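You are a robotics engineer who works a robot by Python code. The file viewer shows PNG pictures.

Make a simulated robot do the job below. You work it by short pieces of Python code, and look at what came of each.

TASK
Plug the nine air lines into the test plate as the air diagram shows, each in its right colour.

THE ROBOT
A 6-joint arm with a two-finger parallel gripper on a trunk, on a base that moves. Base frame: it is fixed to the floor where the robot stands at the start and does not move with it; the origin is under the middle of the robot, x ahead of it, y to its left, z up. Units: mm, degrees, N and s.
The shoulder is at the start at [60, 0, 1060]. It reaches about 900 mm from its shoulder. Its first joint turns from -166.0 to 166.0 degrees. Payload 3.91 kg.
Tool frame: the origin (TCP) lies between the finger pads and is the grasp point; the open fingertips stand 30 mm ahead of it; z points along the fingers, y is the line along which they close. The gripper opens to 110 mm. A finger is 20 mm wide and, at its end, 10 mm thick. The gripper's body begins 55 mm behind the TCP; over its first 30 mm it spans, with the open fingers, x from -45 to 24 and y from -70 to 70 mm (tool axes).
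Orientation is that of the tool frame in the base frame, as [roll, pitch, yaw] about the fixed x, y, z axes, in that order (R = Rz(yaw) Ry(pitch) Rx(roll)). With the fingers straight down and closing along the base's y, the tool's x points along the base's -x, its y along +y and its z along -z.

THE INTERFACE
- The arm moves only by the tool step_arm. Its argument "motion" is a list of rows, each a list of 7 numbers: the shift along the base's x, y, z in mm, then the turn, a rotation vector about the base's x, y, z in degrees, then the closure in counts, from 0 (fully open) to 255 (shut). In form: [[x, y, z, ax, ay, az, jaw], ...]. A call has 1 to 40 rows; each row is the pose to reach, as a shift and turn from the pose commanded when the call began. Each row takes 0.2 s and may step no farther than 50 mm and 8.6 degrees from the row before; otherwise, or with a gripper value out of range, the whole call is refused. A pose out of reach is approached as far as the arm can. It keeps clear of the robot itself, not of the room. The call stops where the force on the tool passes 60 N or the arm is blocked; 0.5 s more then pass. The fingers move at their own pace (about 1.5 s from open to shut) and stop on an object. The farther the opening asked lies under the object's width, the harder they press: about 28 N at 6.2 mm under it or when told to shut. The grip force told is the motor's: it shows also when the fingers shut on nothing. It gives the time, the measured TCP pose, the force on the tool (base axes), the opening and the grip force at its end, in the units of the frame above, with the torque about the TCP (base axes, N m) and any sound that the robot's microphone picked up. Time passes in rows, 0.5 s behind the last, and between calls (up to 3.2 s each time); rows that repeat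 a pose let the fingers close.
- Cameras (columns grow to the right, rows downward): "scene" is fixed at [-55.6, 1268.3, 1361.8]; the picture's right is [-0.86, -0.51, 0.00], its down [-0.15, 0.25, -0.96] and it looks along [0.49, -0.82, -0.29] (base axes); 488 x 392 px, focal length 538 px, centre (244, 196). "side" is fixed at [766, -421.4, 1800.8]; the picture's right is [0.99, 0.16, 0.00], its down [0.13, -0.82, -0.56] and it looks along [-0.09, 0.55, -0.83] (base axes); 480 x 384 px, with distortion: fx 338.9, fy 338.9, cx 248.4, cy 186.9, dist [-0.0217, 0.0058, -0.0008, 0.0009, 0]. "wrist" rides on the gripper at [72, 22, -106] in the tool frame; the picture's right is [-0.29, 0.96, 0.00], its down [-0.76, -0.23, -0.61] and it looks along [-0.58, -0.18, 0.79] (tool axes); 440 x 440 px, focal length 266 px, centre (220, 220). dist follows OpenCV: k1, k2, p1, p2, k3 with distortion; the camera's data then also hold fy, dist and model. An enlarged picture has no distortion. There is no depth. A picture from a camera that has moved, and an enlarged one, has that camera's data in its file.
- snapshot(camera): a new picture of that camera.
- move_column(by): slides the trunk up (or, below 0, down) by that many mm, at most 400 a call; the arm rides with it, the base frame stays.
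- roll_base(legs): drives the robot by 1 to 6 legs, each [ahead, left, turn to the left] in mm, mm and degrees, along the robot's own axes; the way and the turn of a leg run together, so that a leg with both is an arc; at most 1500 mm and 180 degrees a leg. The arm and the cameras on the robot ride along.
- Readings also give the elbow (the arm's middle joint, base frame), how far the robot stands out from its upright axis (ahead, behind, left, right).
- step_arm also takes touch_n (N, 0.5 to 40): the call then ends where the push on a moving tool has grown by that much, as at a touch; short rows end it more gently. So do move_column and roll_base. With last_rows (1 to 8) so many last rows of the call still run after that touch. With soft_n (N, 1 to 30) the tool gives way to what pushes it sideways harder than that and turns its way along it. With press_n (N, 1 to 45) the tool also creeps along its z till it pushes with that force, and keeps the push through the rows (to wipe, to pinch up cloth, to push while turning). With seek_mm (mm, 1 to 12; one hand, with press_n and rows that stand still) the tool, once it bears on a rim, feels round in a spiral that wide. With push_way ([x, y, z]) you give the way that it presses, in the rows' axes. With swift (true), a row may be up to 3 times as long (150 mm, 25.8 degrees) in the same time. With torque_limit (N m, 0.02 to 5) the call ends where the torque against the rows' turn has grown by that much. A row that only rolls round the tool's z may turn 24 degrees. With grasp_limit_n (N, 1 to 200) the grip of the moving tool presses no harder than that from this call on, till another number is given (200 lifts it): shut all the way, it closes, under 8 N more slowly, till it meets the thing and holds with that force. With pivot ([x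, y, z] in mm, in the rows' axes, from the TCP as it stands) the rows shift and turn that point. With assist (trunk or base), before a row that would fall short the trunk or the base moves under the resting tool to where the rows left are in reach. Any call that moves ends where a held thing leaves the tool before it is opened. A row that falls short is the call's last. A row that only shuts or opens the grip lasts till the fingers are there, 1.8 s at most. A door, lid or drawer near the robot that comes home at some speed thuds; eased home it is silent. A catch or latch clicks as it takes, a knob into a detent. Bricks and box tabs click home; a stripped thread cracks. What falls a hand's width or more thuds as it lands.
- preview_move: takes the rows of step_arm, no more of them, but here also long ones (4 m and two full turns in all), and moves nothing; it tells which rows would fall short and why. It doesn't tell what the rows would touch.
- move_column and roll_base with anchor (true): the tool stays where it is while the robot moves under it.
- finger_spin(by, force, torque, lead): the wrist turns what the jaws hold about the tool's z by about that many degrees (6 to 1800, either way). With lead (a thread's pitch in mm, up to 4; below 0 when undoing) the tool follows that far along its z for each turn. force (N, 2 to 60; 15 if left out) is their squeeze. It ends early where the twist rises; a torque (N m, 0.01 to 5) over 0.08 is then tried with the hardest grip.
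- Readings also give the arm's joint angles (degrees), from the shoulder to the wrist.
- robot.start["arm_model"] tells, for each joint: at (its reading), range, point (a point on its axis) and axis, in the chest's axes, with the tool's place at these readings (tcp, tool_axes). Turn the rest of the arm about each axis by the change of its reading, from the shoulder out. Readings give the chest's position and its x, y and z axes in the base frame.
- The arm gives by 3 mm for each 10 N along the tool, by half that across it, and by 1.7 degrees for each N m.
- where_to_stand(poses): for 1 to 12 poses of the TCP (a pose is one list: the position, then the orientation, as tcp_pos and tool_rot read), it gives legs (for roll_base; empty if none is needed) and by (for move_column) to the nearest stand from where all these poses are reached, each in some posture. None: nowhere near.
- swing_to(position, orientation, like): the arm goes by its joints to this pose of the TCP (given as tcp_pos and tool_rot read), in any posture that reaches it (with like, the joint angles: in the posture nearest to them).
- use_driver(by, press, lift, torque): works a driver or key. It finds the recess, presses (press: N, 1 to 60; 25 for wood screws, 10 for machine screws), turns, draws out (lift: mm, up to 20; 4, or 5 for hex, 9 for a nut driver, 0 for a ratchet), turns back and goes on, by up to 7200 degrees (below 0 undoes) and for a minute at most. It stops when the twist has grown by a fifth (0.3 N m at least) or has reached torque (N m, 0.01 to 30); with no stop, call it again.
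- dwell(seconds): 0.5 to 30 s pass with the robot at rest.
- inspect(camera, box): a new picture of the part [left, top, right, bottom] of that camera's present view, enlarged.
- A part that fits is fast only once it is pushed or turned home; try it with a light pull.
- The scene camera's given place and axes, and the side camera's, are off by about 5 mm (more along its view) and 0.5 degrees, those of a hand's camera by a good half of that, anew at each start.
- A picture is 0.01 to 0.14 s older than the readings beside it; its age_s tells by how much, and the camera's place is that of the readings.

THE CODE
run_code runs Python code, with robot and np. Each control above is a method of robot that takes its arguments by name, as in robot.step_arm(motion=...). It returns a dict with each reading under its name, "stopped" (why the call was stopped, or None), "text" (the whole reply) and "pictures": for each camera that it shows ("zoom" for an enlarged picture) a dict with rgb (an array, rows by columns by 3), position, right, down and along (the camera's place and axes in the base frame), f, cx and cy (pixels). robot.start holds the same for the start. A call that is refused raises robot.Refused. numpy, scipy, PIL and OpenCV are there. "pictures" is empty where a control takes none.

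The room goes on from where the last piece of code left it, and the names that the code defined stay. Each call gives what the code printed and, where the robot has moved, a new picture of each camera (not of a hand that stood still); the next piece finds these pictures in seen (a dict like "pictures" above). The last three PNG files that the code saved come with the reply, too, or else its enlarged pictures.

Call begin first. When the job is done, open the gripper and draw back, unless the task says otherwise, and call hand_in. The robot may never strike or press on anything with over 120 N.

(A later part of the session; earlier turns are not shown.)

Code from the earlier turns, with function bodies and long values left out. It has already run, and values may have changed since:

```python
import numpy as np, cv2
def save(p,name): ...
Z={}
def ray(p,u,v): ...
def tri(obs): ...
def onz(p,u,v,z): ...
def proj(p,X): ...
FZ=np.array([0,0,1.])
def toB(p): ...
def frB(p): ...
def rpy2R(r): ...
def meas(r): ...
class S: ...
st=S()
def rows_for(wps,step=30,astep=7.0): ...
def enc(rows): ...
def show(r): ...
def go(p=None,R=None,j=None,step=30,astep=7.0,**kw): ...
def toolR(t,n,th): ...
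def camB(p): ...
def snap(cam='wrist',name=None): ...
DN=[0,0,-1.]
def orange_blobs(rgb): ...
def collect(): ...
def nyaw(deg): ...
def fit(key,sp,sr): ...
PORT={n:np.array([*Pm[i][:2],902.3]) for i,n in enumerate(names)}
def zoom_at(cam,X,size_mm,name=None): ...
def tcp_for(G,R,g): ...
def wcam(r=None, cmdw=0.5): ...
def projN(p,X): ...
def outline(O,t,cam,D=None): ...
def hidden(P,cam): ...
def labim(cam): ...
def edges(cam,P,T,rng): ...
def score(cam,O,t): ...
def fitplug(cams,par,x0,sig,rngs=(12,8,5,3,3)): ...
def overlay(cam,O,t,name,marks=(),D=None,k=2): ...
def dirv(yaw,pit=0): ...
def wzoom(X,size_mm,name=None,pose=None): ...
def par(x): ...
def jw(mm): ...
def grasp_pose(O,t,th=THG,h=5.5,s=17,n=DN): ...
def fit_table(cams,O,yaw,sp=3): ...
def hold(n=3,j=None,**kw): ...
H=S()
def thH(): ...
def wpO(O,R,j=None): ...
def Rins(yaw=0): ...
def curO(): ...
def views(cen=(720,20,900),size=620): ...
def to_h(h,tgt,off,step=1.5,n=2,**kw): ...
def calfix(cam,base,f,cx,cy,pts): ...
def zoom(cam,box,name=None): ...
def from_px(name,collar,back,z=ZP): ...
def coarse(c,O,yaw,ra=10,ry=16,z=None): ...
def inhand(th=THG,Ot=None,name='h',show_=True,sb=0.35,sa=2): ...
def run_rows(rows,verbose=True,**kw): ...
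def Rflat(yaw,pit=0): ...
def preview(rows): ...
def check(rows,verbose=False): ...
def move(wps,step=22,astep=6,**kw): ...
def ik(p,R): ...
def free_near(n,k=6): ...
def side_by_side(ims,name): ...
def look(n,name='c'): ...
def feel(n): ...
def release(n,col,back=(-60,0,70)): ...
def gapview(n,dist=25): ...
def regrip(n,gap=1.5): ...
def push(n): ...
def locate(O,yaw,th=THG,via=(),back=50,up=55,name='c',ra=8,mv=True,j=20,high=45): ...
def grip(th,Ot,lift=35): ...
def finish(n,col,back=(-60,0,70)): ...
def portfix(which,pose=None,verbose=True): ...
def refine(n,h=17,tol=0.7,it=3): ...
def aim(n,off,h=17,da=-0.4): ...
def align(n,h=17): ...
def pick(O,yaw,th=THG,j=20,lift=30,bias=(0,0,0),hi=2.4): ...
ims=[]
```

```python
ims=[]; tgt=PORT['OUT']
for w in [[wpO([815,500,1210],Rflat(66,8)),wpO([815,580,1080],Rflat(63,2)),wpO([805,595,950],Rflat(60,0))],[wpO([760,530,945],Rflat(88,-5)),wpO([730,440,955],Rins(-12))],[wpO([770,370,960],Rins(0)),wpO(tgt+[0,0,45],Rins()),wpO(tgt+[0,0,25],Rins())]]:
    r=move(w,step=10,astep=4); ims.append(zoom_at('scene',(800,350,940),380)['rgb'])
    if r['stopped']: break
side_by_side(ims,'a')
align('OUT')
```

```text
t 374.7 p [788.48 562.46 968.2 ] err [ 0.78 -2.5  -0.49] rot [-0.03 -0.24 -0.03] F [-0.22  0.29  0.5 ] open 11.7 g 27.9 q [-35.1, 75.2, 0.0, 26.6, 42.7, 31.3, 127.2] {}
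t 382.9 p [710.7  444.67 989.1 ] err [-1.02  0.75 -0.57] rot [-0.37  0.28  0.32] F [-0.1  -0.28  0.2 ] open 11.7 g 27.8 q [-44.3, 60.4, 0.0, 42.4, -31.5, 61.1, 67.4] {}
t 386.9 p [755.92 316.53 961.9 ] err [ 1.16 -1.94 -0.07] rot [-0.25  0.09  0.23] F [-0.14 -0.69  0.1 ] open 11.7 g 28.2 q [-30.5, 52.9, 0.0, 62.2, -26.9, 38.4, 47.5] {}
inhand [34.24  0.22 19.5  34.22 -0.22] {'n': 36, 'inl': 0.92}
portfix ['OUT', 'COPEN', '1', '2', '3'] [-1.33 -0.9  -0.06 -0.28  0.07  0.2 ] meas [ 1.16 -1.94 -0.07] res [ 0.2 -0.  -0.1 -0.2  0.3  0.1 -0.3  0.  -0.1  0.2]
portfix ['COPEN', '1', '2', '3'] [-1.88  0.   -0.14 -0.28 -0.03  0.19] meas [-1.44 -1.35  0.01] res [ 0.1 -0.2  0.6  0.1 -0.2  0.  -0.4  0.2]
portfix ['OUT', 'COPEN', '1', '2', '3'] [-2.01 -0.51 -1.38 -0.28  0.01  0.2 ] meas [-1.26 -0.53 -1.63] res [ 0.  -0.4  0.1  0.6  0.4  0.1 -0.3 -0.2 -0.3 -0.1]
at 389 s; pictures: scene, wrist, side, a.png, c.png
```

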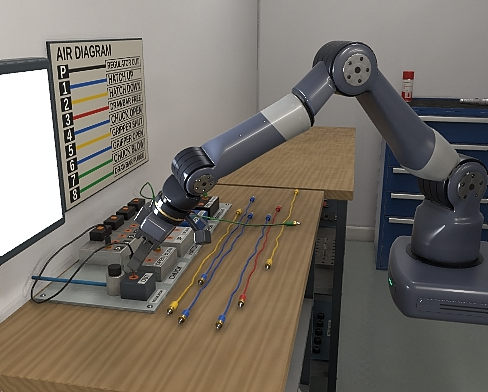

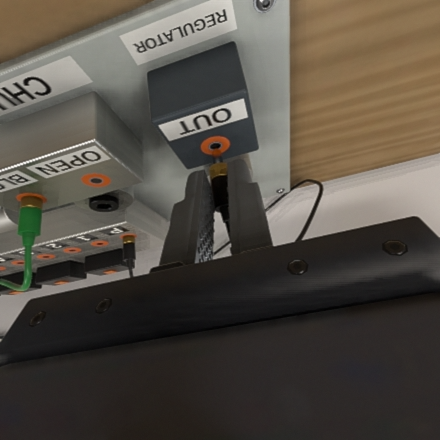

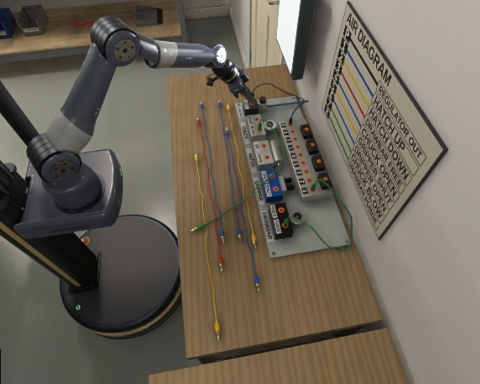

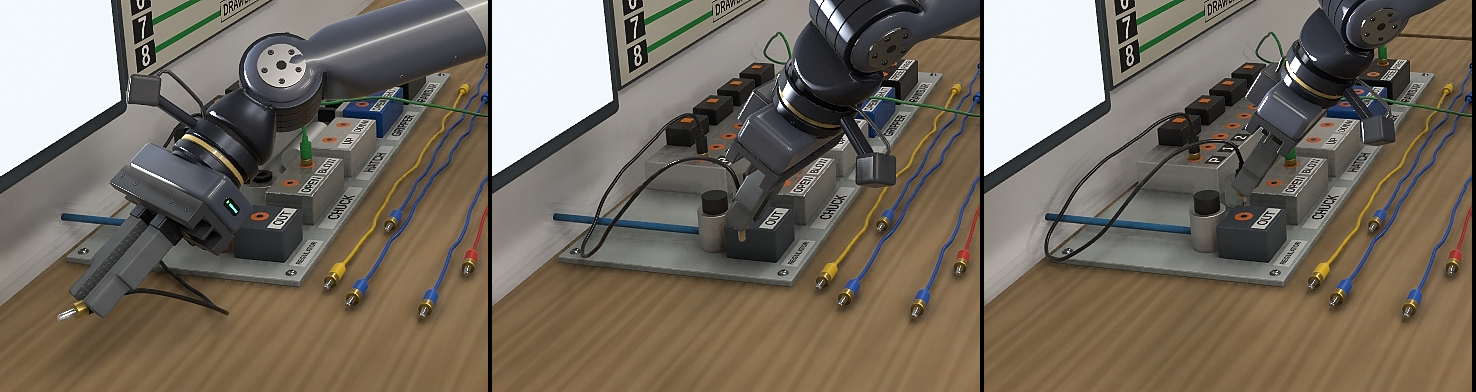

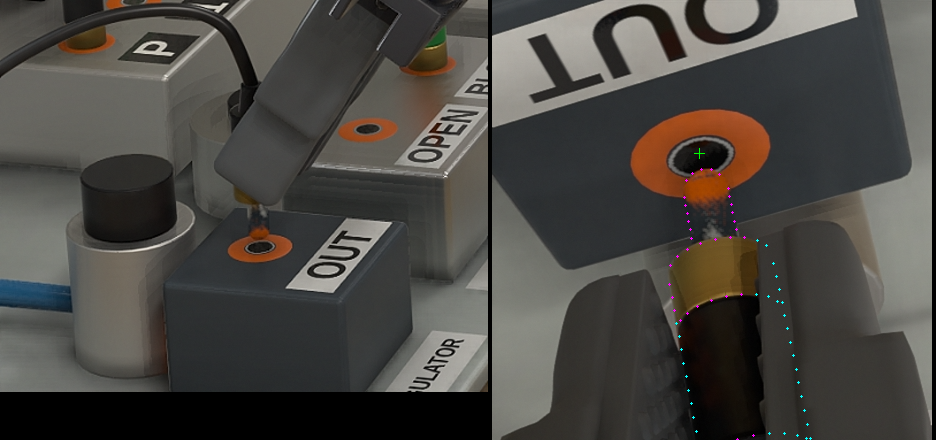

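```python
finish('OUT','black')
views((640,0,880),760)
```

```text
STOP: stopped in row 8: the force on the tool changed by as much as was asked; the commanded pose now lies on the row's line, as far along as the tool got
felt at h 11.2 F [-1.1   0.49  0.7 ]
   >> ['mean force: [-1.01, 0.02, 4.69]']
  cmd h 3.0 meas h 6.4 F [-1.52 -0.1   5.  ] open 11.7
   >> ['mean force: [-0.72, -1.95, 11.58]', 'heard: snap']
  cmd h -7.0 meas h 0.7 F [-0.88 -1.28 11.8 ] open 11.7
   >> ['mean force: [-2.95, -3.35, 17.47]']
  cmd h -10.0 meas h 0.7 F [-4.62 -1.97 18.1 ] open 11.7
   >> ['mean force: [1.02, -0.93, -7.03]']
  cmd h 2.5 meas h 0.7 F [-0.25 -1.61 -8.1 ] open 11.7
   >> ['mean force: [-0.75, -3.47, -3.04]']
  cmd h -0.5 meas h 0.6 F [-1.62 -2.18 -2.3 ] open 11.7
SEATED OUT
   >> ['mean force: [-0.13, -0.46, -0.45]']
t 407.9 p [ 682.35  318.49 1033.6 ] err [-0.15 -0.22  0.69] rot [-0.08  0.09  0.14] F [ 1.17  0.01 -0.9 ] open 19.6 g 0.1 q [-34.7, 38.7, 0.0, 74.0, -27.8, 42.2, 51.2] {}
at 408 s; pictures: scene, wrist, side, d.png, a.png, b.png
```

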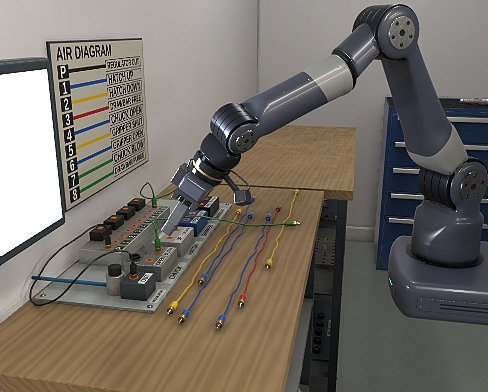

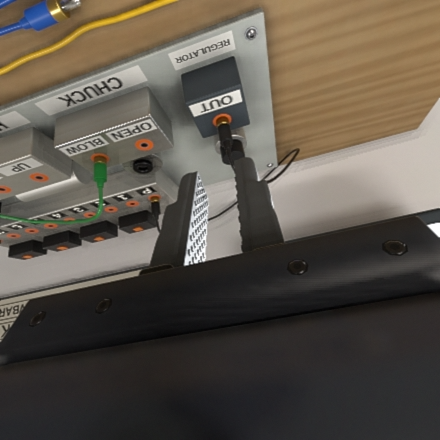

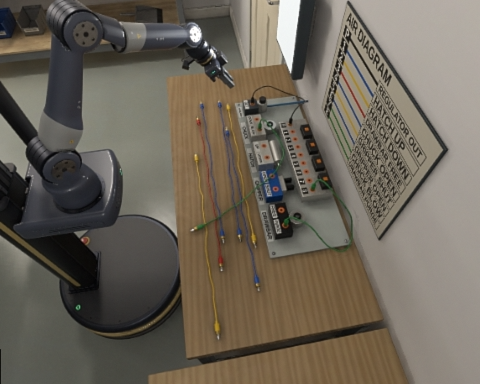

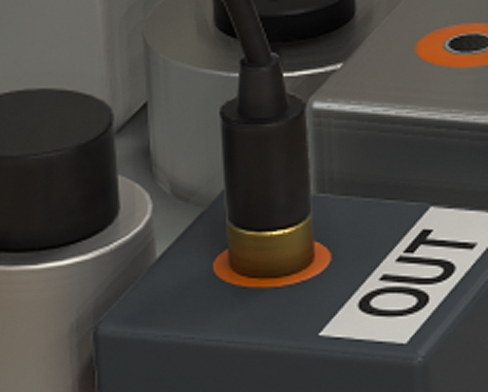

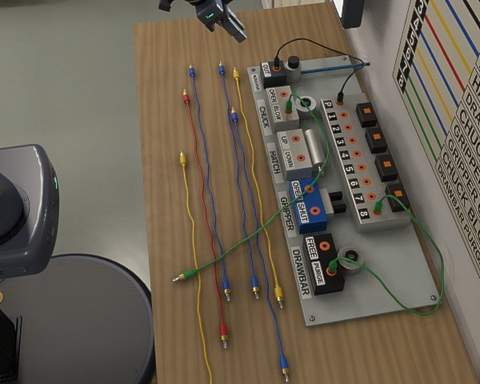

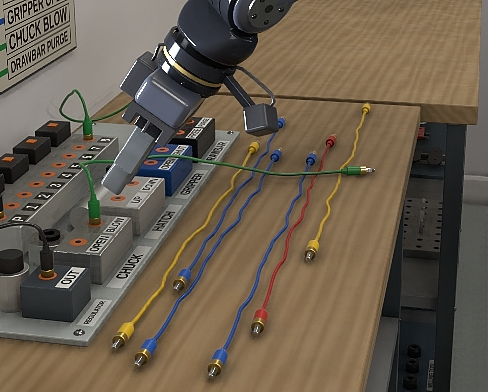

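```python
O,yaw=from_px('a',(181,278),(200,272)); print(O,yaw)
O,yaw=locate(O,yaw,ra=8,via=[([620,200,1100],Rins(0),jw(20)),([580,-50,1080],toolR(DN,nyaw(0),0),jw(20))],back=45,high=35)
```

```text
[ 507.75 -156.87  866.5 ] -170.06082577539743
check False min [-35.  16.  48. -28.  40. -25. 439.] max [ 14.  67.  93.   1. 119.  52. 615.] dq 8.5
Traceback (most recent call last):
  File "code53", line 3, in <module>
    O,yaw=locate(O,yaw,ra=8,via=[([620,200,1100],Rins(0),jw(20)),([580,-50,1080],toolR(DN,nyaw(0),0),jw(20))],back=45,high=35)
          ~~~~~~^^^^^^^^^^^^^^^^^^^^^^^^^^^^^^^^^^^^^^^^^^^^^^^^^^^^^^^^^^^^^^^^^^^^^^^^^^^^^^^^^^^^^^^^^^^^^^^^^^^^^^^^^^^^^^
  File "code32", line 17, in locate
    if mv: move(list(via)+[(p-t*back+[0,0,up+high],R,jw(j)),(p-t*back+[0,0,up],R,jw(j))],step=30,astep=7)
           ~~~~^^^^^^^^^^^^^^^^^^^^^^^^^^^^^^^^^^^^^^^^^^^^^^^^^^^^^^^^^^^^^^^^^^^^^^^^^^^^^^^^^^^^^^^^^^
  File "code27", line 18, in move
    if not check(rows): raise RuntimeError('path')
                        ^^^^^^^^^^^^^^^^^^^^^^^^^^
RuntimeError: path
at 408 s; pictures: none, as the robot has not moved
```

```python
a=zoom_at('side',[505,-155,866],150,'a')
O,yaw=locate(O,-165,ra=8,via=[([620,200,1100],Rins(0),jw(20)),([560,-60,1060],toolR(DN,nyaw(0),0),jw(20))],back=30,up=35,high=25)
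```

```text
t 414.0 p [ 571.14 -141.46  922.7 ] err [-0.21 -1.63  1.3 ] rot [ 0.25  0.17 -0.01] F [1.15 0.86 0.5 ] open 19.6 g 0.0 q [12.4, 65.4, 0.0, 55.4, -23.6, 109.4, -25.2] {}
plug [ 508.4  -154.37  866.2 ] -163.5 {'n': 54, 'inl': 0.81}
at 414 s; pictures: scene, wrist, side, a.png, c.png
```

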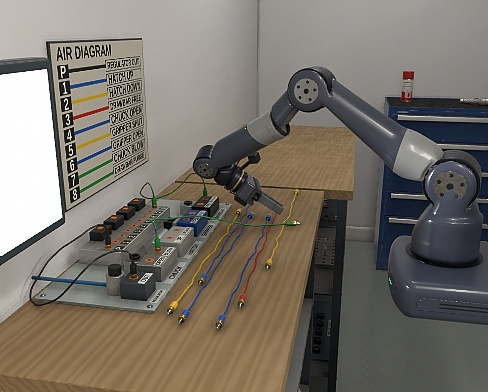

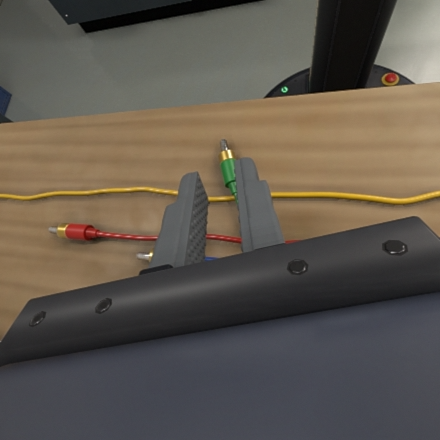

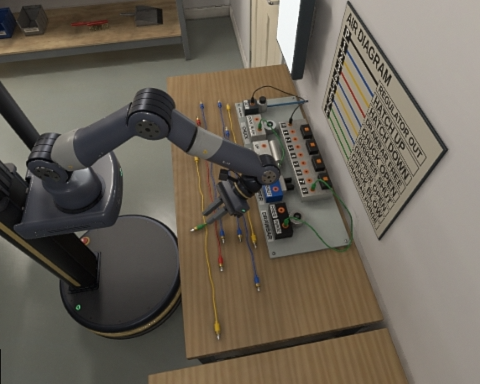

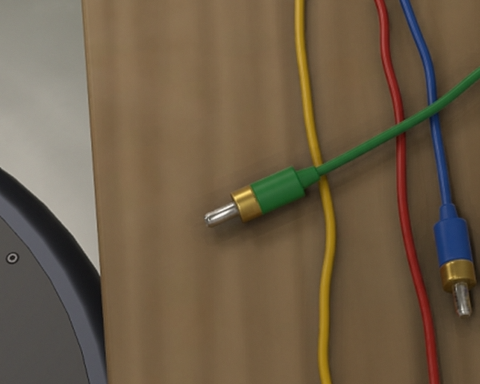

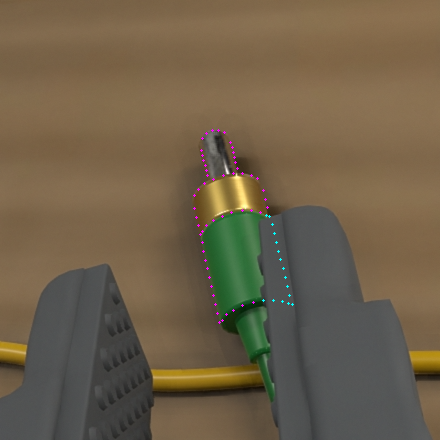

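```python
tgt=PORT['7']
if pick(O,yaw):
    ims=[]
    for w in [[wpO([540,-145,940],st.R),wpO([640,-140,1030],Rins(5))],[wpO([800,-150,1110],Rins(0)),wpO([880,-150,1090],Rins(0))],[wpO([895,-110,1020],Rins(0)),wpO(tgt+[0,0,60],Rins()),wpO(tgt+[0,0,25],Rins())]]:
        r=move(w,step=12,astep=4); ims.append(zoom_at('scene',(800,30,950),380)['rgb'])
        if r['stopped']: break
    side_by_side(ims,'a'); zoom_at('side',(800,30,900),420,'b')
```

```text
refit [ 508.44 -155.39  866.51] -163.5 {'n': 57, 'inl': 0.84}
STOP: stopped in row 13: the force on the tool changed by as much as was asked; the commanded pose now lies on the row's line, as far along as the tool got
touch at -0.4 -0.4
   >> ['mean force: [0.38, -0.92, 2.9]']
open 11.5 F [-0.91 -1.06  3.  ]
inhand [36.28  0.03 19.56 35.88  0.26] {'n': 38, 'inl': 0.84}
t 430.0 p [ 619.47 -142.77 1067.5 ] err [-0.49 -0.99  1.53] rot [0.06 0.19 0.36] F [ 0.56 -0.52 -0.3 ] open 11.5 g 27.6 q [28.1, 21.2, 0.0, 95.2, 32.3, 37.2, -55.0] {}
t 434.9 p [ 857.84 -150.59 1126.2 ] err [-2.05 -0.56  0.23] rot [-0.08  0.08  0.54] F [-0.29  1.27 -0.1 ] open 11.5 g 28.5 q [17.3, 53.0, 0.0, 33.5, 12.0, 59.5, -20.9] {}
t 438.9 p [869.17 -66.76 963.  ] err [ 0.06 -1.81 -0.27] rot [-0.08 -0.02  0.44] F [-0.06  0.13  0.2 ] open 11.5 g 28.1 q [9.3, 58.7, 0.0, 51.5, 10.0, 34.8, -16.3] {}
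at 439 s; pictures: scene, wrist, side, h.png, a.png, b.png
```

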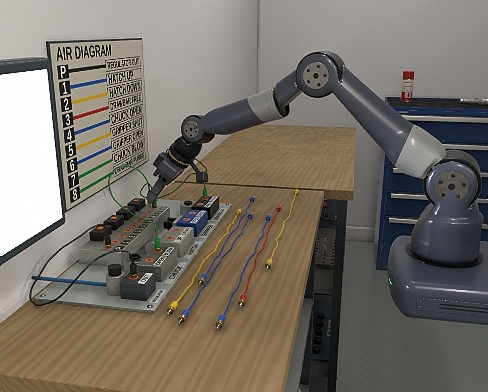

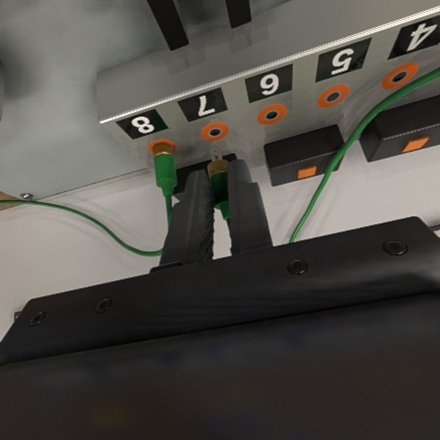

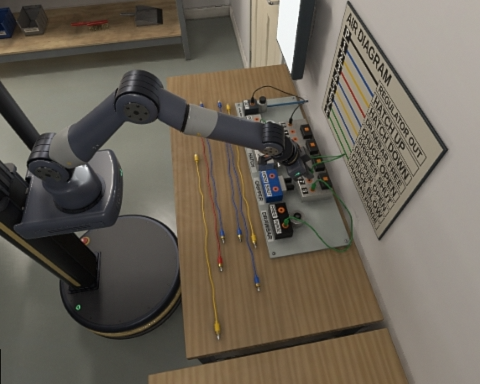

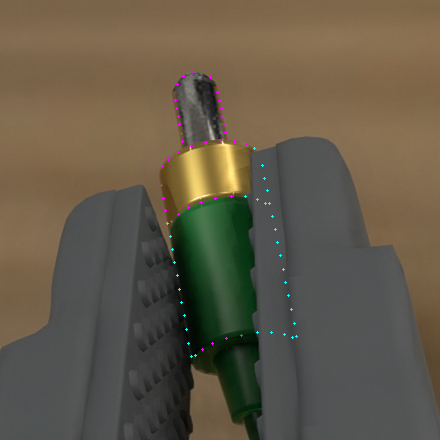

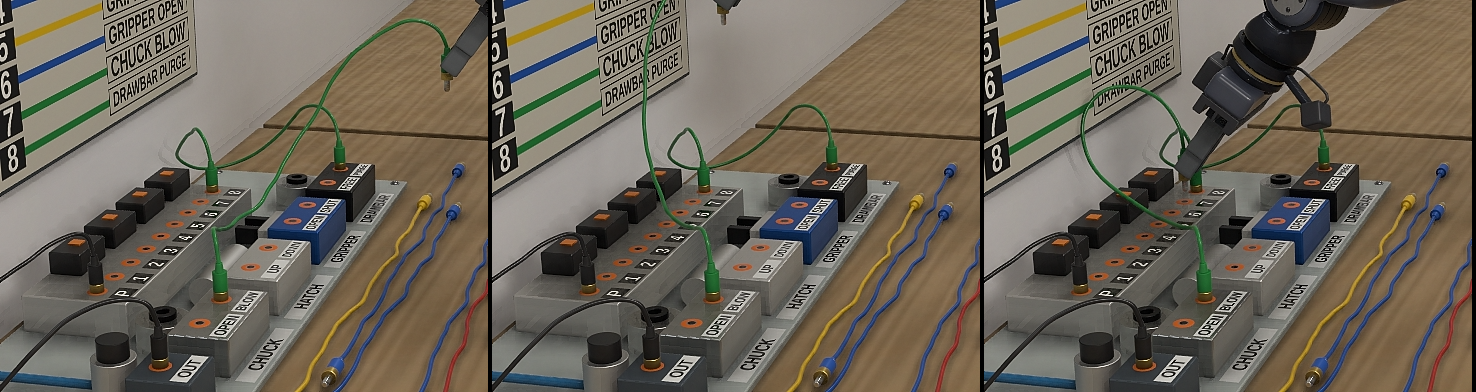

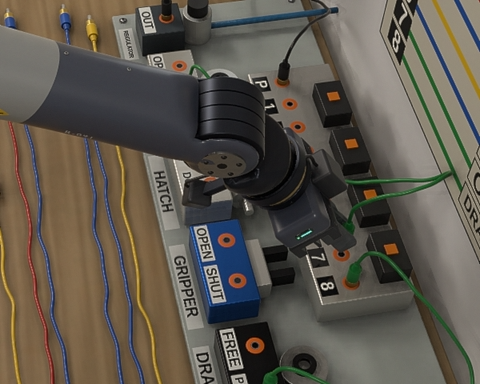

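```python
align('7'); finish('7','green')
go([680,-50,1080],verbose=False)
views((720,0,900),640)
```

```text
inhand [36.24  0.09 19.26 36.42  0.37] {'n': 37, 'inl': 0.84}
portfix ['7', '6', '5', '4'] [-1.41 -1.63 -0.28 -0.07 -0.01  0.46] meas [ 0.06 -1.81 -0.27] res [-0.1 -0.2 -0.1 -0.2  0.2  3.6  0.  -0.7]
portfix ['7', '6', '5', '4'] [-0.6  -1.63 -0.15 -0.09 -0.01  0.45] meas [ 0.66 -2.23  0.78] res [-0.  -0.1 -0.2 -0.3  0.5  1.1 -0.2 -0.6]
portfix ['6', '5', '4'] [-0.93 -0.49 -0.3  -0.1  -0.02  0.45] meas [-0.26 -0.59  0.44] res [-0.2  0.2  0.4 -0.2 -0.2 -0. ]
STOP: stopped in row 10: the force on the tool changed by as much as was asked; the commanded pose now lies on the row's line, as far along as the tool got
felt at h 10.6 F [ 0.52  0.56 -0.1 ]
   >> ['mean force: [-1.53, -0.08, 5.9]']
  cmd h 3.0 meas h 6.2 F [-1.44  0.72  7.  ] open 11.5
   >> ['mean force: [-1.67, -0.07, 10.63]', 'heard: snap']
  cmd h -7.0 meas h 0.7 F [-0.93  1.28 11.2 ] open 11.5
   >> ['mean force: [-2.82, -0.65, 15.75]']
  cmd h -10.0 meas h 0.7 F [-3.18  0.6  15.4 ] open 11.5
   >> ['mean force: [-3.33, -0.36, 18.46]']
  cmd h -12.5 meas h 0.7 F [-3.78  1.02 19.4 ] open 11.5
   >> ['mean force: [0.3, -0.06, -4.61]']
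  cmd h 2.5 meas h 0.4 F [-0.09  0.03 -5.7 ] open 11.5
   >> ['mean force: [-1.06, -0.14, 0.61]']
  cmd h -0.5 meas h 0.4 F [-1.14 -0.23  3.1 ] open 11.5
SEATED 7
   >> ['mean force: [-0.32, -0.09, 0.39]']
t 462.5 p [ 795.07  -64.82 1033.4 ] err [-0.34 -1.01  0.16] rot [-0.08  0.18  0.14] F [-0.79  0.17 -0.2 ] open 19.5 g 0.0 q [10.3, 42.7, 0.0, 68.1, 10.8, 34.3, -17.6] {}
at 464 s; pictures: scene, wrist, side, d.png, a.png, b.png
```

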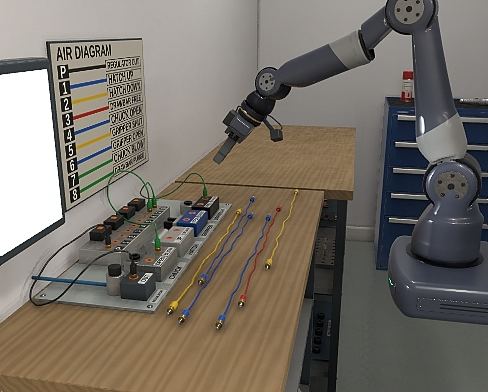

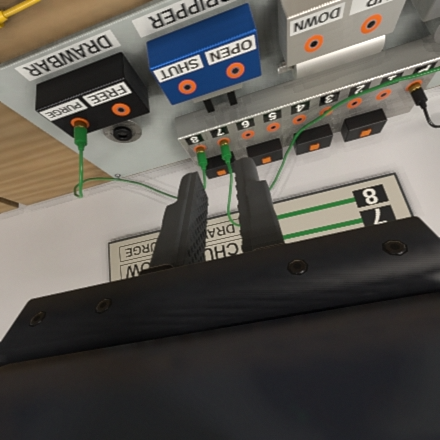

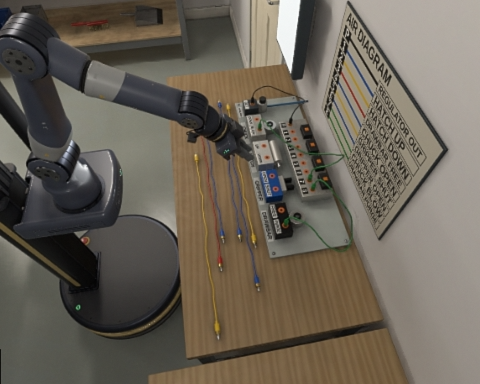

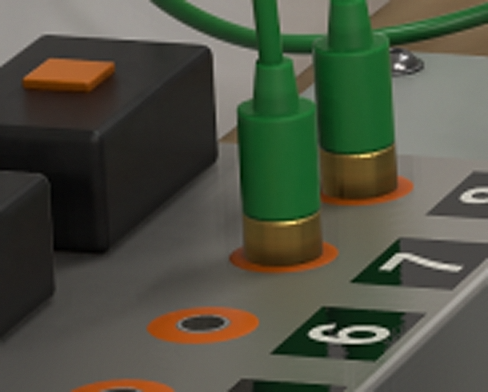

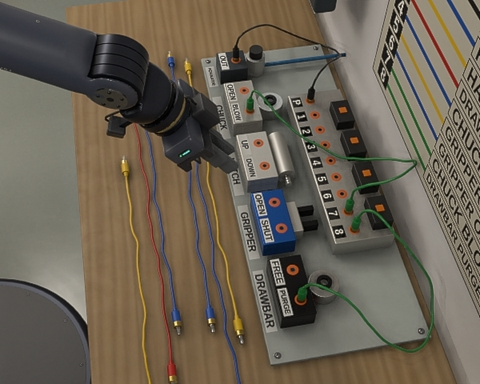

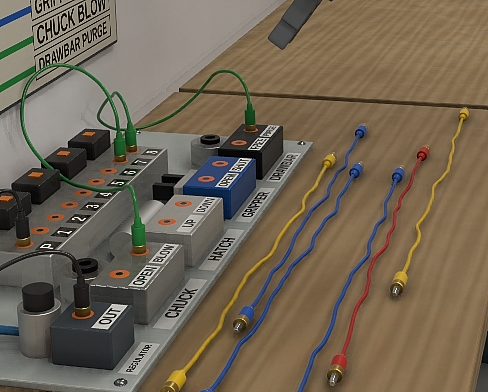

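```python
O,yaw=locate([652,394],90,ra=8,via=[([640,200,1090],Rins(-20),jw(20))])
```

```text
t 470.0 p [653.64 306.6  941.5 ] err [ 1.64 -1.56  0.1 ] rot [ 0.   -0.23  0.07] F [-0.09  0.03 -0.4 ] open 19.5 g 0.0 q [-12.3, 53.2, 0.0, 77.6, 68.3, 59.7, 58.6] {}
plug [653.28 393.11 866.16] 88.1 {'n': 63, 'inl': 0.95}
at 470 s; pictures: scene, wrist, side, c.png
```

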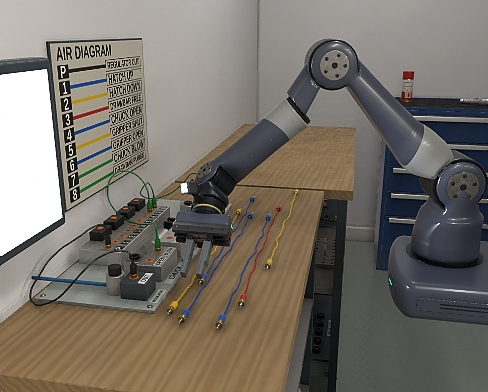

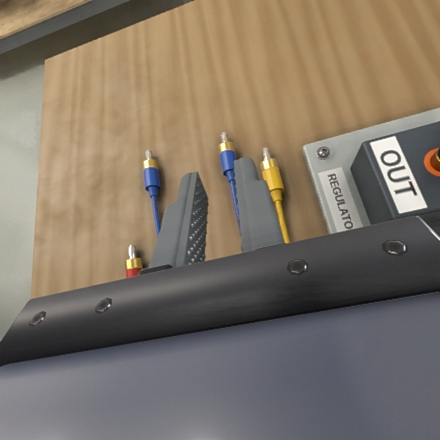

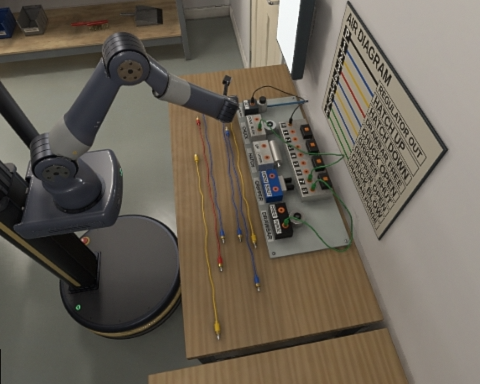

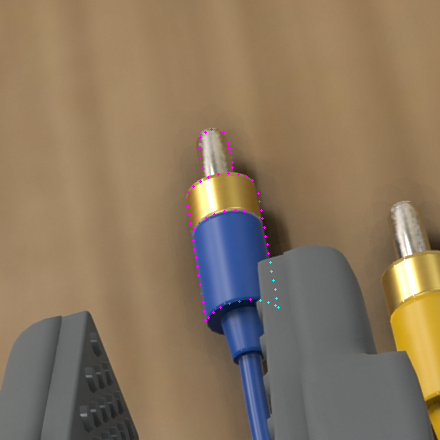

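```python
tgt=PORT['1']
if pick(O,yaw):
    r=move([wpO([655,350,950],st.R),wpO([700,260,1030],Rins(-45)),wpO([830,175,1050],Rins(10)),wpO(tgt+[0,0,100],Rins(12)),wpO(tgt+[0,0,26],Rins(12))],step=12,astep=4)
    views((720,0,900),640)
```

```text
refit [653.83 392.55 865.96] 88.2 {'n': 52, 'inl': 0.9}
STOP: stopped in row 13: the force on the tool changed by as much as was asked; the commanded pose now lies on the row's line, as far along as the tool got
touch at -1.5 -1.5
   >> ['mean force: [-0.95, -1.33, 3.15]']
open 11.3 F [-0.89 -0.43  2.1 ]
inhand [34.88  0.13 19.48 35.11  0.36] {'n': 36, 'inl': 0.86}
t 494.2 p [868.46 145.13 964.1 ] err [-0.93 -2.15  0.96] rot [-0.23  0.27  0.49] F [ 0.02  0.95 -1.1 ] open 11.3 g 27.3 q [-8.6, 59.1, 0.0, 50.1, 3.5, 35.9, -6.0] {}
at 494 s; pictures: scene, wrist, side, h.png, a.png, b.png
```

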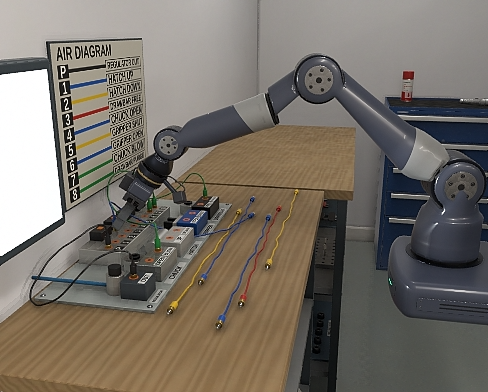

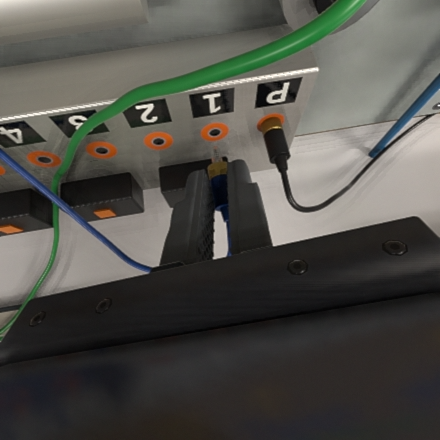

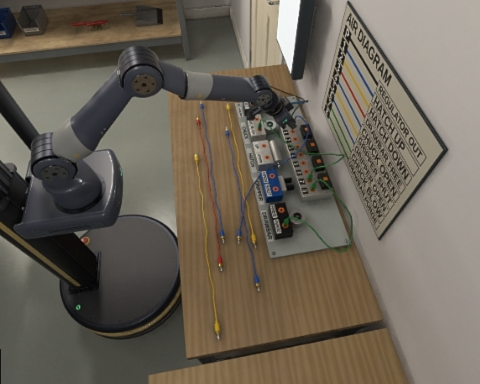

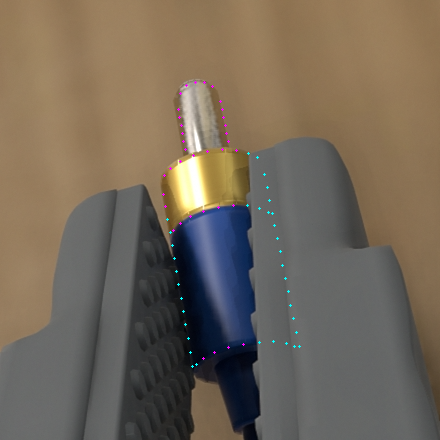

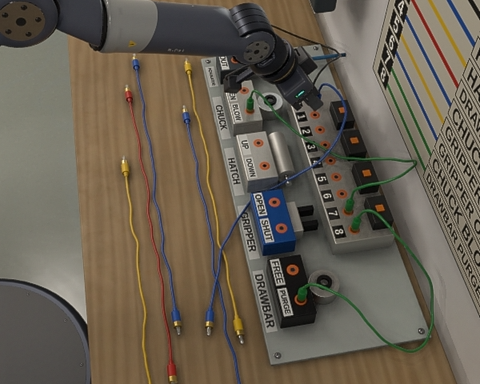

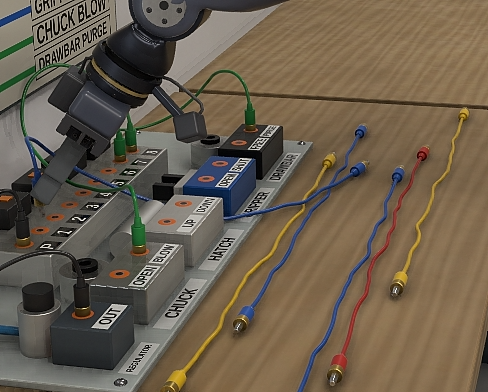

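```python
align('1'); finish('1','blue')
go([680,50,1080],verbose=False)
views((720,0,900),640)
```

```text
inhand [35.38 -0.2  19.29 38.42 -0.71] {'n': 35, 'inl': 0.89}
portfix ['1', '2'] [-2.05 -1.72  0.93 -0.21  0.27  0.47] meas [-0.93 -2.15  0.96] res [ 0.5  0.2 -0.4 -0.2]
portfix ['1', '2', '4'] [-0.7  -1.88  0.35 -0.27  0.05  0.35] meas [-0.57 -2.18  1.19] res [ 0.1  0.  -0.2 -0.3  0.2  0.2]
portfix ['2', '4'] [-1.86 -1.42  0.32 -0.26  0.25  0.26] meas [-1.36 -2.8  -0.5 ] res [ 0.5  0.6 -0.4 -0.5]
STOP: stopped in row 12: the force on the tool changed by as much as was asked; the commanded pose now lies on the row's line, as far along as the tool got
felt at h 10.3 F [ 0.86 -1.47 -0.4 ]
   >> ['mean force: [-0.32, -1.77, 5.37]']
  cmd h 3.0 meas h 6.6 F [-0.37 -1.04  5.3 ] open 11.3
   >> ['mean force: [-0.77, -3.17, 10.32]', 'heard: snap']
  cmd h -7.0 meas h 0.5 F [-2.53 -3.56 10.6 ] open 11.3
   >> ['mean force: [-3.01, -2.81, 14.85]']
  cmd h -10.0 meas h 0.3 F [-3.47 -1.42 15.  ] open 11.3
   >> ['mean force: [-2.78, -2.77, 18.34]']
  cmd h -12.5 meas h 0.3 F [-4.36 -1.53 18.4 ] open 11.3
   >> ['mean force: [0.85, -1.49, -4.77]']
  cmd h 2.5 meas h 0.4 F [-0.28 -1.39 -5.4 ] open 11.3
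   >> ['mean force: [-0.69, -1.87, -1.57]']
  cmd h -0.5 meas h 0.4 F [-1.13 -1.4  -0.3 ] open 11.3
SEATED 1
   >> ['mean force: [-0.17, -0.5, -0.28]']
t 516.8 p [ 797.74  143.75 1032.9 ] err [ 0.73 -2.68  0.84] rot [-0.31  0.25  0.33] F [ 0.75 -0.27  0.9 ] open 20.3 g 0.1 q [-9.7, 43.4, 0.0, 66.4, 2.2, 35.3, -4.1] {}
at 519 s; pictures: scene, wrist, side, d.png, a.png, b.png
```

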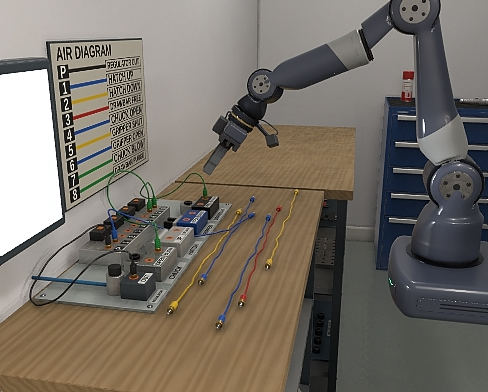

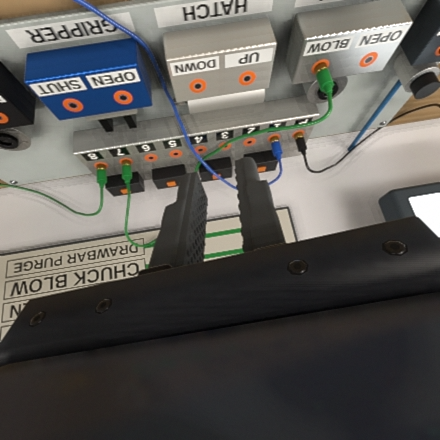

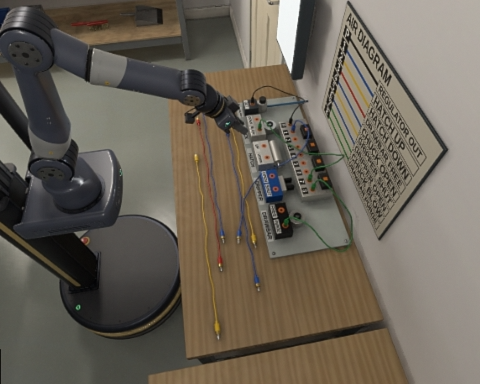

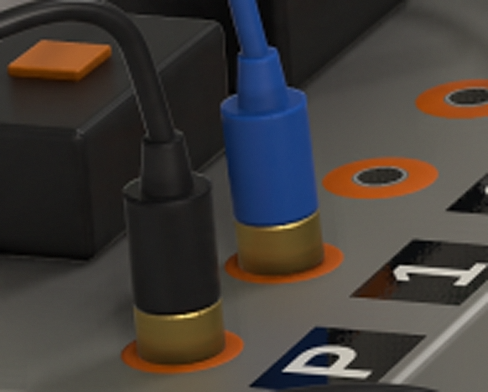

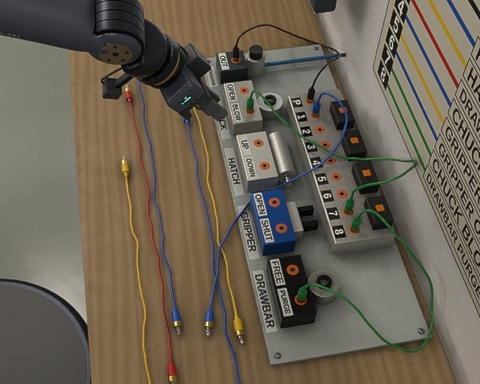

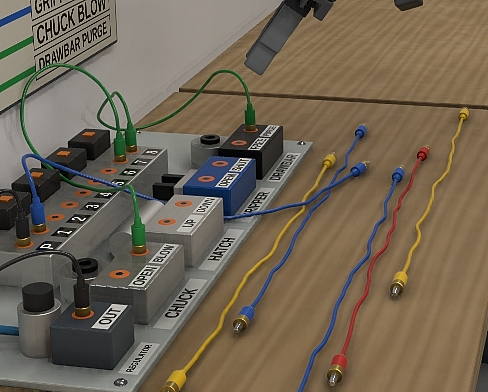

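```python
O,yaw=from_px('a',(208,326),(211,309)); print(O,yaw)
O,yaw=locate(O,yaw,ra=8,via=[([640,-80,1060],Rins(20),jw(20))])
zoom_at('side',[640,-200,866],160,'a')
```

```text
[ 632.72 -210.36  866.5 ] -108.34109073702436
t 523.4 p [ 659.3  -130.36  942.7 ] err [-0.43 -1.47  1.3 ] rot [-0.27  0.15  0.06] F [ 0.89  0.43 -0.2 ] open 20.3 g 0.2 q [0.1, 58.7, 0.0, 65.4, -51.7, 83.8, -52.3] {}
plug [ 634.55 -210.06  865.65] -104.7 {'n': 61, 'inl': 0.79}
at 523 s; pictures: scene, wrist, side, c.png, a.png
```

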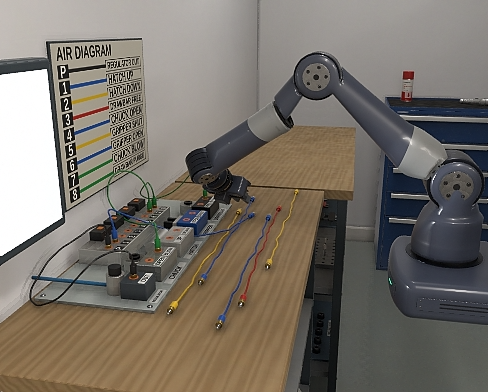

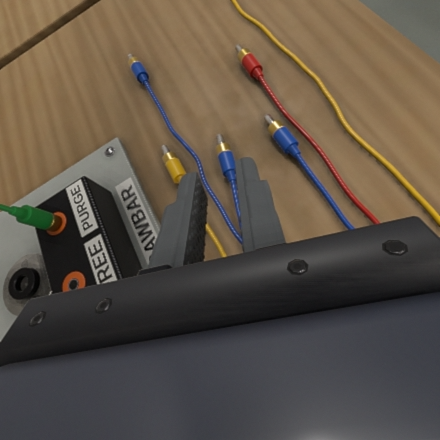

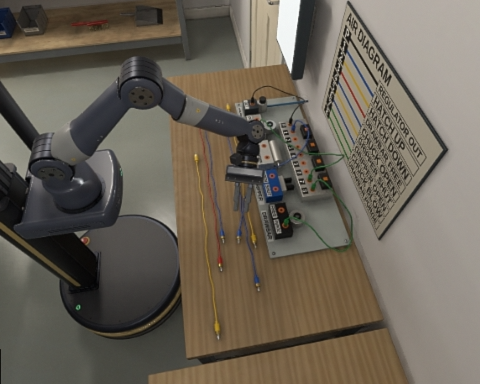

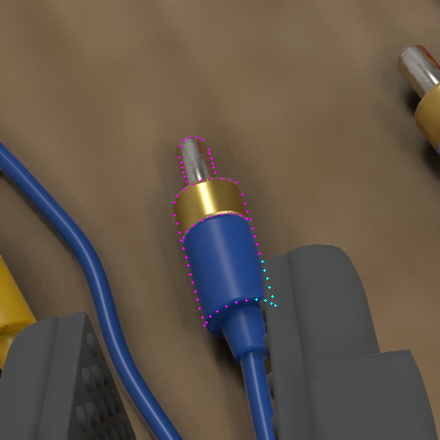

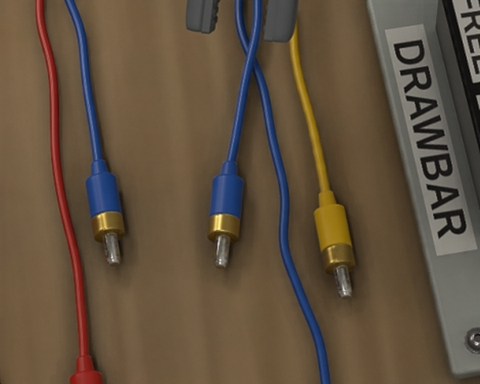

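```python
def lateral(name,pts,O,yaw,z=862):
    t=dirv(yaw); l=np.cross(FZ,t)
    for uv in pts:
        X=onz(Z[name],*uv,z)-O; print('s %.1f lat %.1f'%(X@t,X@l),end=' | ')
    print()
lateral('a',[(284,220),(282,195),(276,150)],O,yaw)
tgt=PORT['UP']
ok=pick(O,yaw,j=18,bias=-0.7*np.cross(FZ,dirv(yaw)))
if ok:
    ims=[]
    for w in [[wpO([640,-170,970],st.R),wpO([660,-50,1090],Rins(40))],[wpO([700,120,1200],Rins(15)),wpO([790,330,1170],Rins(25))],[wpO([830,370,1080],Rins(25))]]:
        r=move(w,step=12,astep=4); ims.append(zoom_at('scene',(800,150,980),420)['rgb'])
        if r['stopped']: break
    side_by_side(ims,'a')
```

```text
s -8.4 lat 23.5 | s -19.8 lat 21.7 | s -40.6 lat 17.4 | 
refit [ 634.84 -211.69  865.98] -104.7 {'n': 49, 'inl': 0.8}
STOP: stopped in row 15: the force on the tool changed by as much as was asked; the commanded pose now lies on the row's line, as far along as the tool got
touch at -0.2 -0.2
   >> ['mean force: [1.3, 0.07, 2.51]']
open 11.7 F [ 1.19 -0.53  2.2 ]
inhand [36.72  0.07 19.45 34.63  0.36] {'n': 41, 'inl': 0.78}
t 541.8 p [ 644.06  -64.07 1125.7 ] err [-1.27 -1.67 -1.14] rot [-0.02  0.15  0.26] F [-0.96 -0.61  0.4 ] open 11.7 g 28.0 q [22.8, 23.4, 0.0, 80.7, 34.5, 63.4, -75.6] {}
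t 550.6 p [ 772.49  320.2  1206.9 ] err [-0.13 -1.62  0.06] rot [-0.17  0.17  0.34] F [ 0.08 -0.98 -0.7 ] open 11.7 g 28.1 q [-25.1, 43.6, 0.0, 35.7, 0.0, 66.2, -0.2] {}
t 552.8 p [ 811.2  360.6 1115.5] err [-1.42 -1.22 -1.34] rot [-0.13  0.08  0.14] F [ 0.65 -0.55  0.1 ] open 11.6 g 28.1 q [-27.0, 54.8, 0.0, 31.5, -1.2, 59.1, 2.0] {}
at 553 s; pictures: scene, wrist, side, h.png, a.png
```

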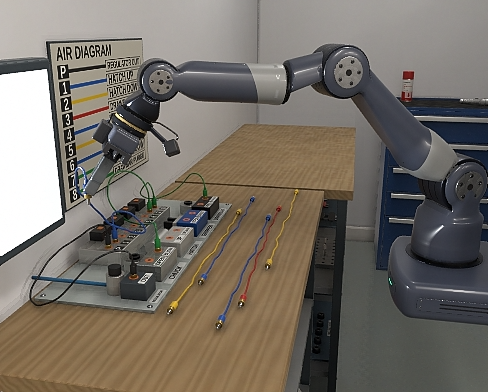

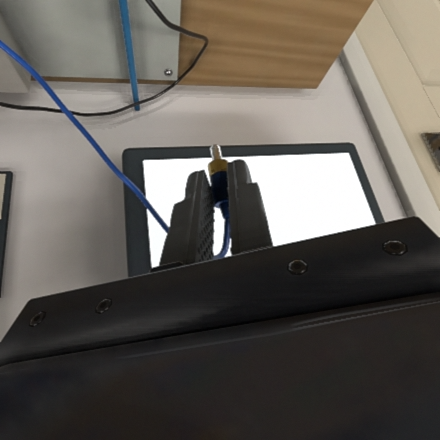

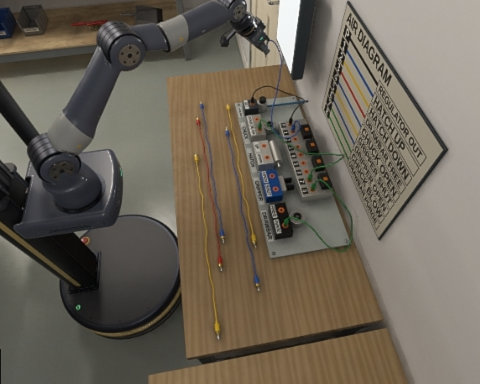

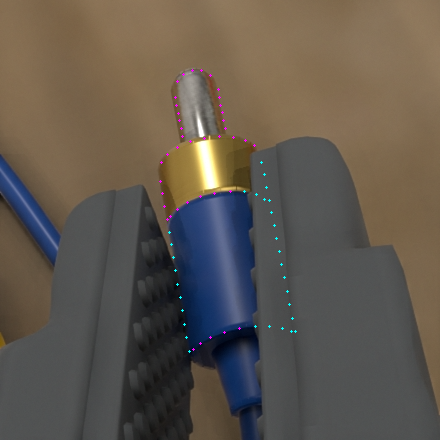

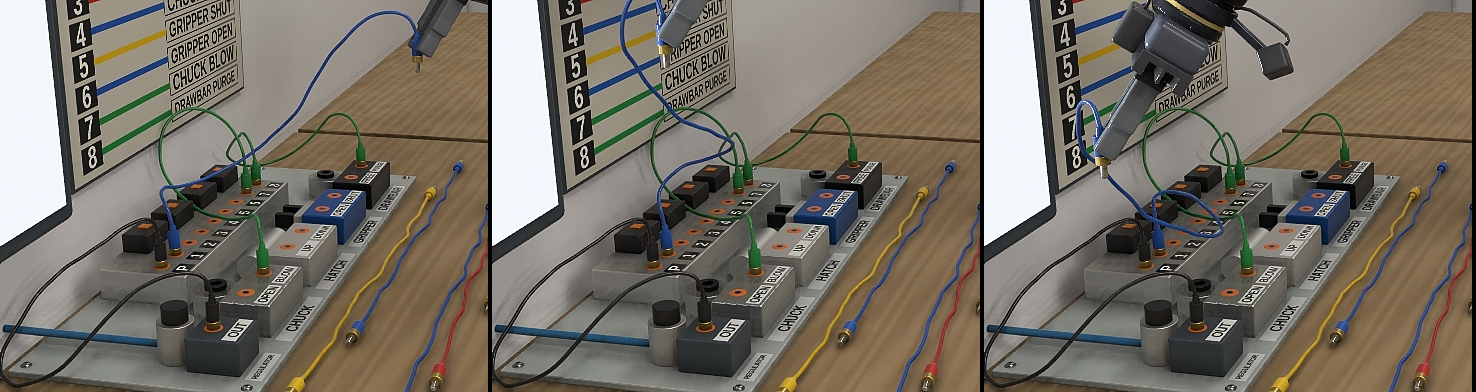

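```python
ims=[]
for w in [[wpO([800,270,1050],Rins(10))],[wpO([765,130,1020],Rins(0))],[wpO(tgt+[0,0,60],Rins(0)),wpO(tgt+[0,0,26],Rins(0))]]:
    r=move(w,step=12,astep=4); ims.append(zoom_at('scene',(800,150,960),380)['rgb'])
    if r['stopped']: break
side_by_side(ims,'a'); zoom_at('side',(820,120,900),420,'b')
```

```text
t 555.3 p [ 781.9   264.68 1086.8 ] err [ 0.8  -1.92 -0.04] rot [-0.12  0.21  0.14] F [ 0.17  0.47 -0.4 ] open 11.6 g 27.8 q [-22.7, 43.5, 0.0, 56.6, -9.7, 46.5, 17.0] {}
t 558.3 p [ 745.94  128.68 1054.5 ] err [ 0.15 -1.25 -2.34] rot [-0.    0.03  0.3 ] F [-0.37  0.45  0.1 ] open 11.6 g 28.3 q [-11.6, 34.7, 0.0, 76.9, -11.2, 34.8, 18.6] {}
t 560.5 p [754.29 103.13 963.1 ] err [-0.84 -0.66 -2.04] rot [ 0.   -0.07  0.1 ] F [-0.05 -1.04  0.4 ] open 11.6 g 28.2 q [-8.4, 43.0, 0.0, 81.1, -12.4, 22.0, 18.2] {}
at 561 s; pictures: scene, wrist, side, a.png, b.png
```

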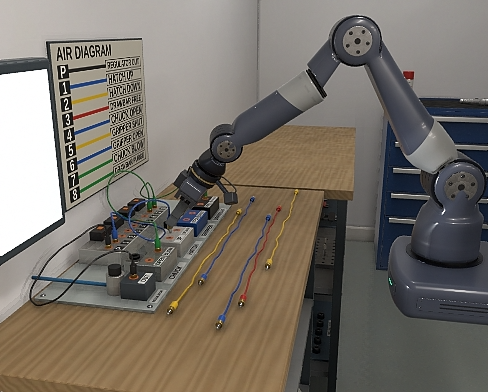

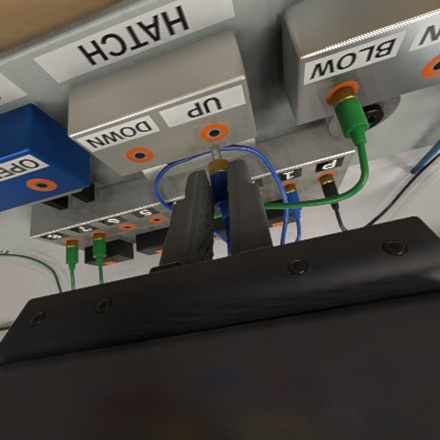

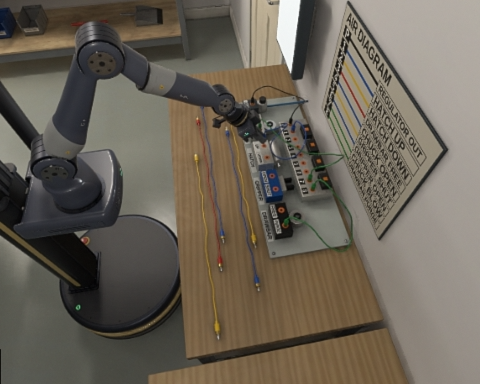

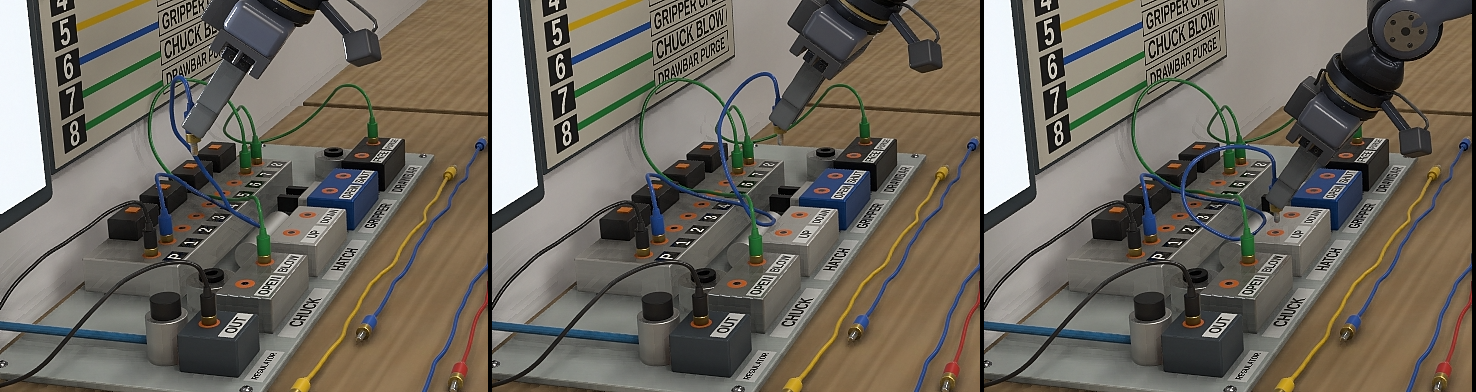

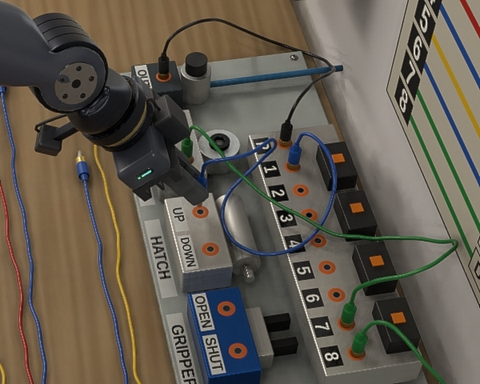

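```python
align('UP'); finish('UP','blue')
go([640,50,1080],verbose=False)
zoom_at('side',(830,40,900),360,'a'); zoom_at('scene',(850,40,940),260,'b')
```

```text
inhand [37.03  0.05 19.41 35.98 -0.01] {'n': 41, 'inl': 0.88}
portfix ['UP', 'DOWN', 'GOPEN'] [-1.82 -0.95 -1.51 -0.07 -0.07  0.12] meas [-0.84 -0.66 -2.04] res [ 0.2 -0.4 -0.3  0.1  0.1  0.3]
portfix ['UP', 'DOWN', 'GOPEN'] [-1.83 -0.87 -1.56 -0.04 -0.07  0.13] meas [-0.8  -0.74 -1.36] res [ 0.1 -0.4 -0.3  0.1  0.1  0.2]
portfix ['UP', 'DOWN', 'GOPEN'] [-2.08  0.09 -1.18 -0.03  0.03  0.31] meas [-1.1  -0.06 -0.59] res [-0.1 -0.6  0.2  0.5 -0.1  0. ]
STOP: stopped in row 12: the force on the tool changed by as much as was asked; the commanded pose now lies on the row's line, as far along as the tool got
felt at h 9.5 F [ 0.63 -0.33 -0.2 ]
   >> ['mean force: [-0.18, -1.34, 4.97]']
  cmd h 3.0 meas h 7.1 F [-0.67 -2.2   4.2 ] open 11.6
   >> ['mean force: [-2.56, -2.73, 11.64]', 'heard: snap']
  cmd h -7.0 meas h 1.0 F [-2.73 -2.01 11.3 ] open 11.6
   >> ['mean force: [-1.72, -2.29, 17.64]']
  cmd h -10.0 meas h 0.9 F [-2.44 -1.79 17.1 ] open 11.6
   >> ['mean force: [0.4, -0.38, -8.38]']
  cmd h 2.5 meas h 0.9 F [-0.25  0.19 -9.5 ] open 11.6
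   >> ['mean force: [-1.81, -1.8, -3.41]']
  cmd h -0.5 meas h 1.0 F [-1.5  -0.64 -3.8 ] open 11.6
SEATED UP
   >> ['mean force: [-0.24, -0.13, -0.47]']
t 582.4 p [ 680.48  103.49 1035.6 ] err [-2.19 -0.89 -0.34] rot [-0.25  0.13  0.13] F [-0.21  0.6  -0.5 ] open 19.6 g 0.0 q [-10.1, 26.7, 0.0, 93.0, -12.9, 26.6, 19.6] {}
at 583 s; pictures: scene, wrist, side, d.png, a.png, b.png
```

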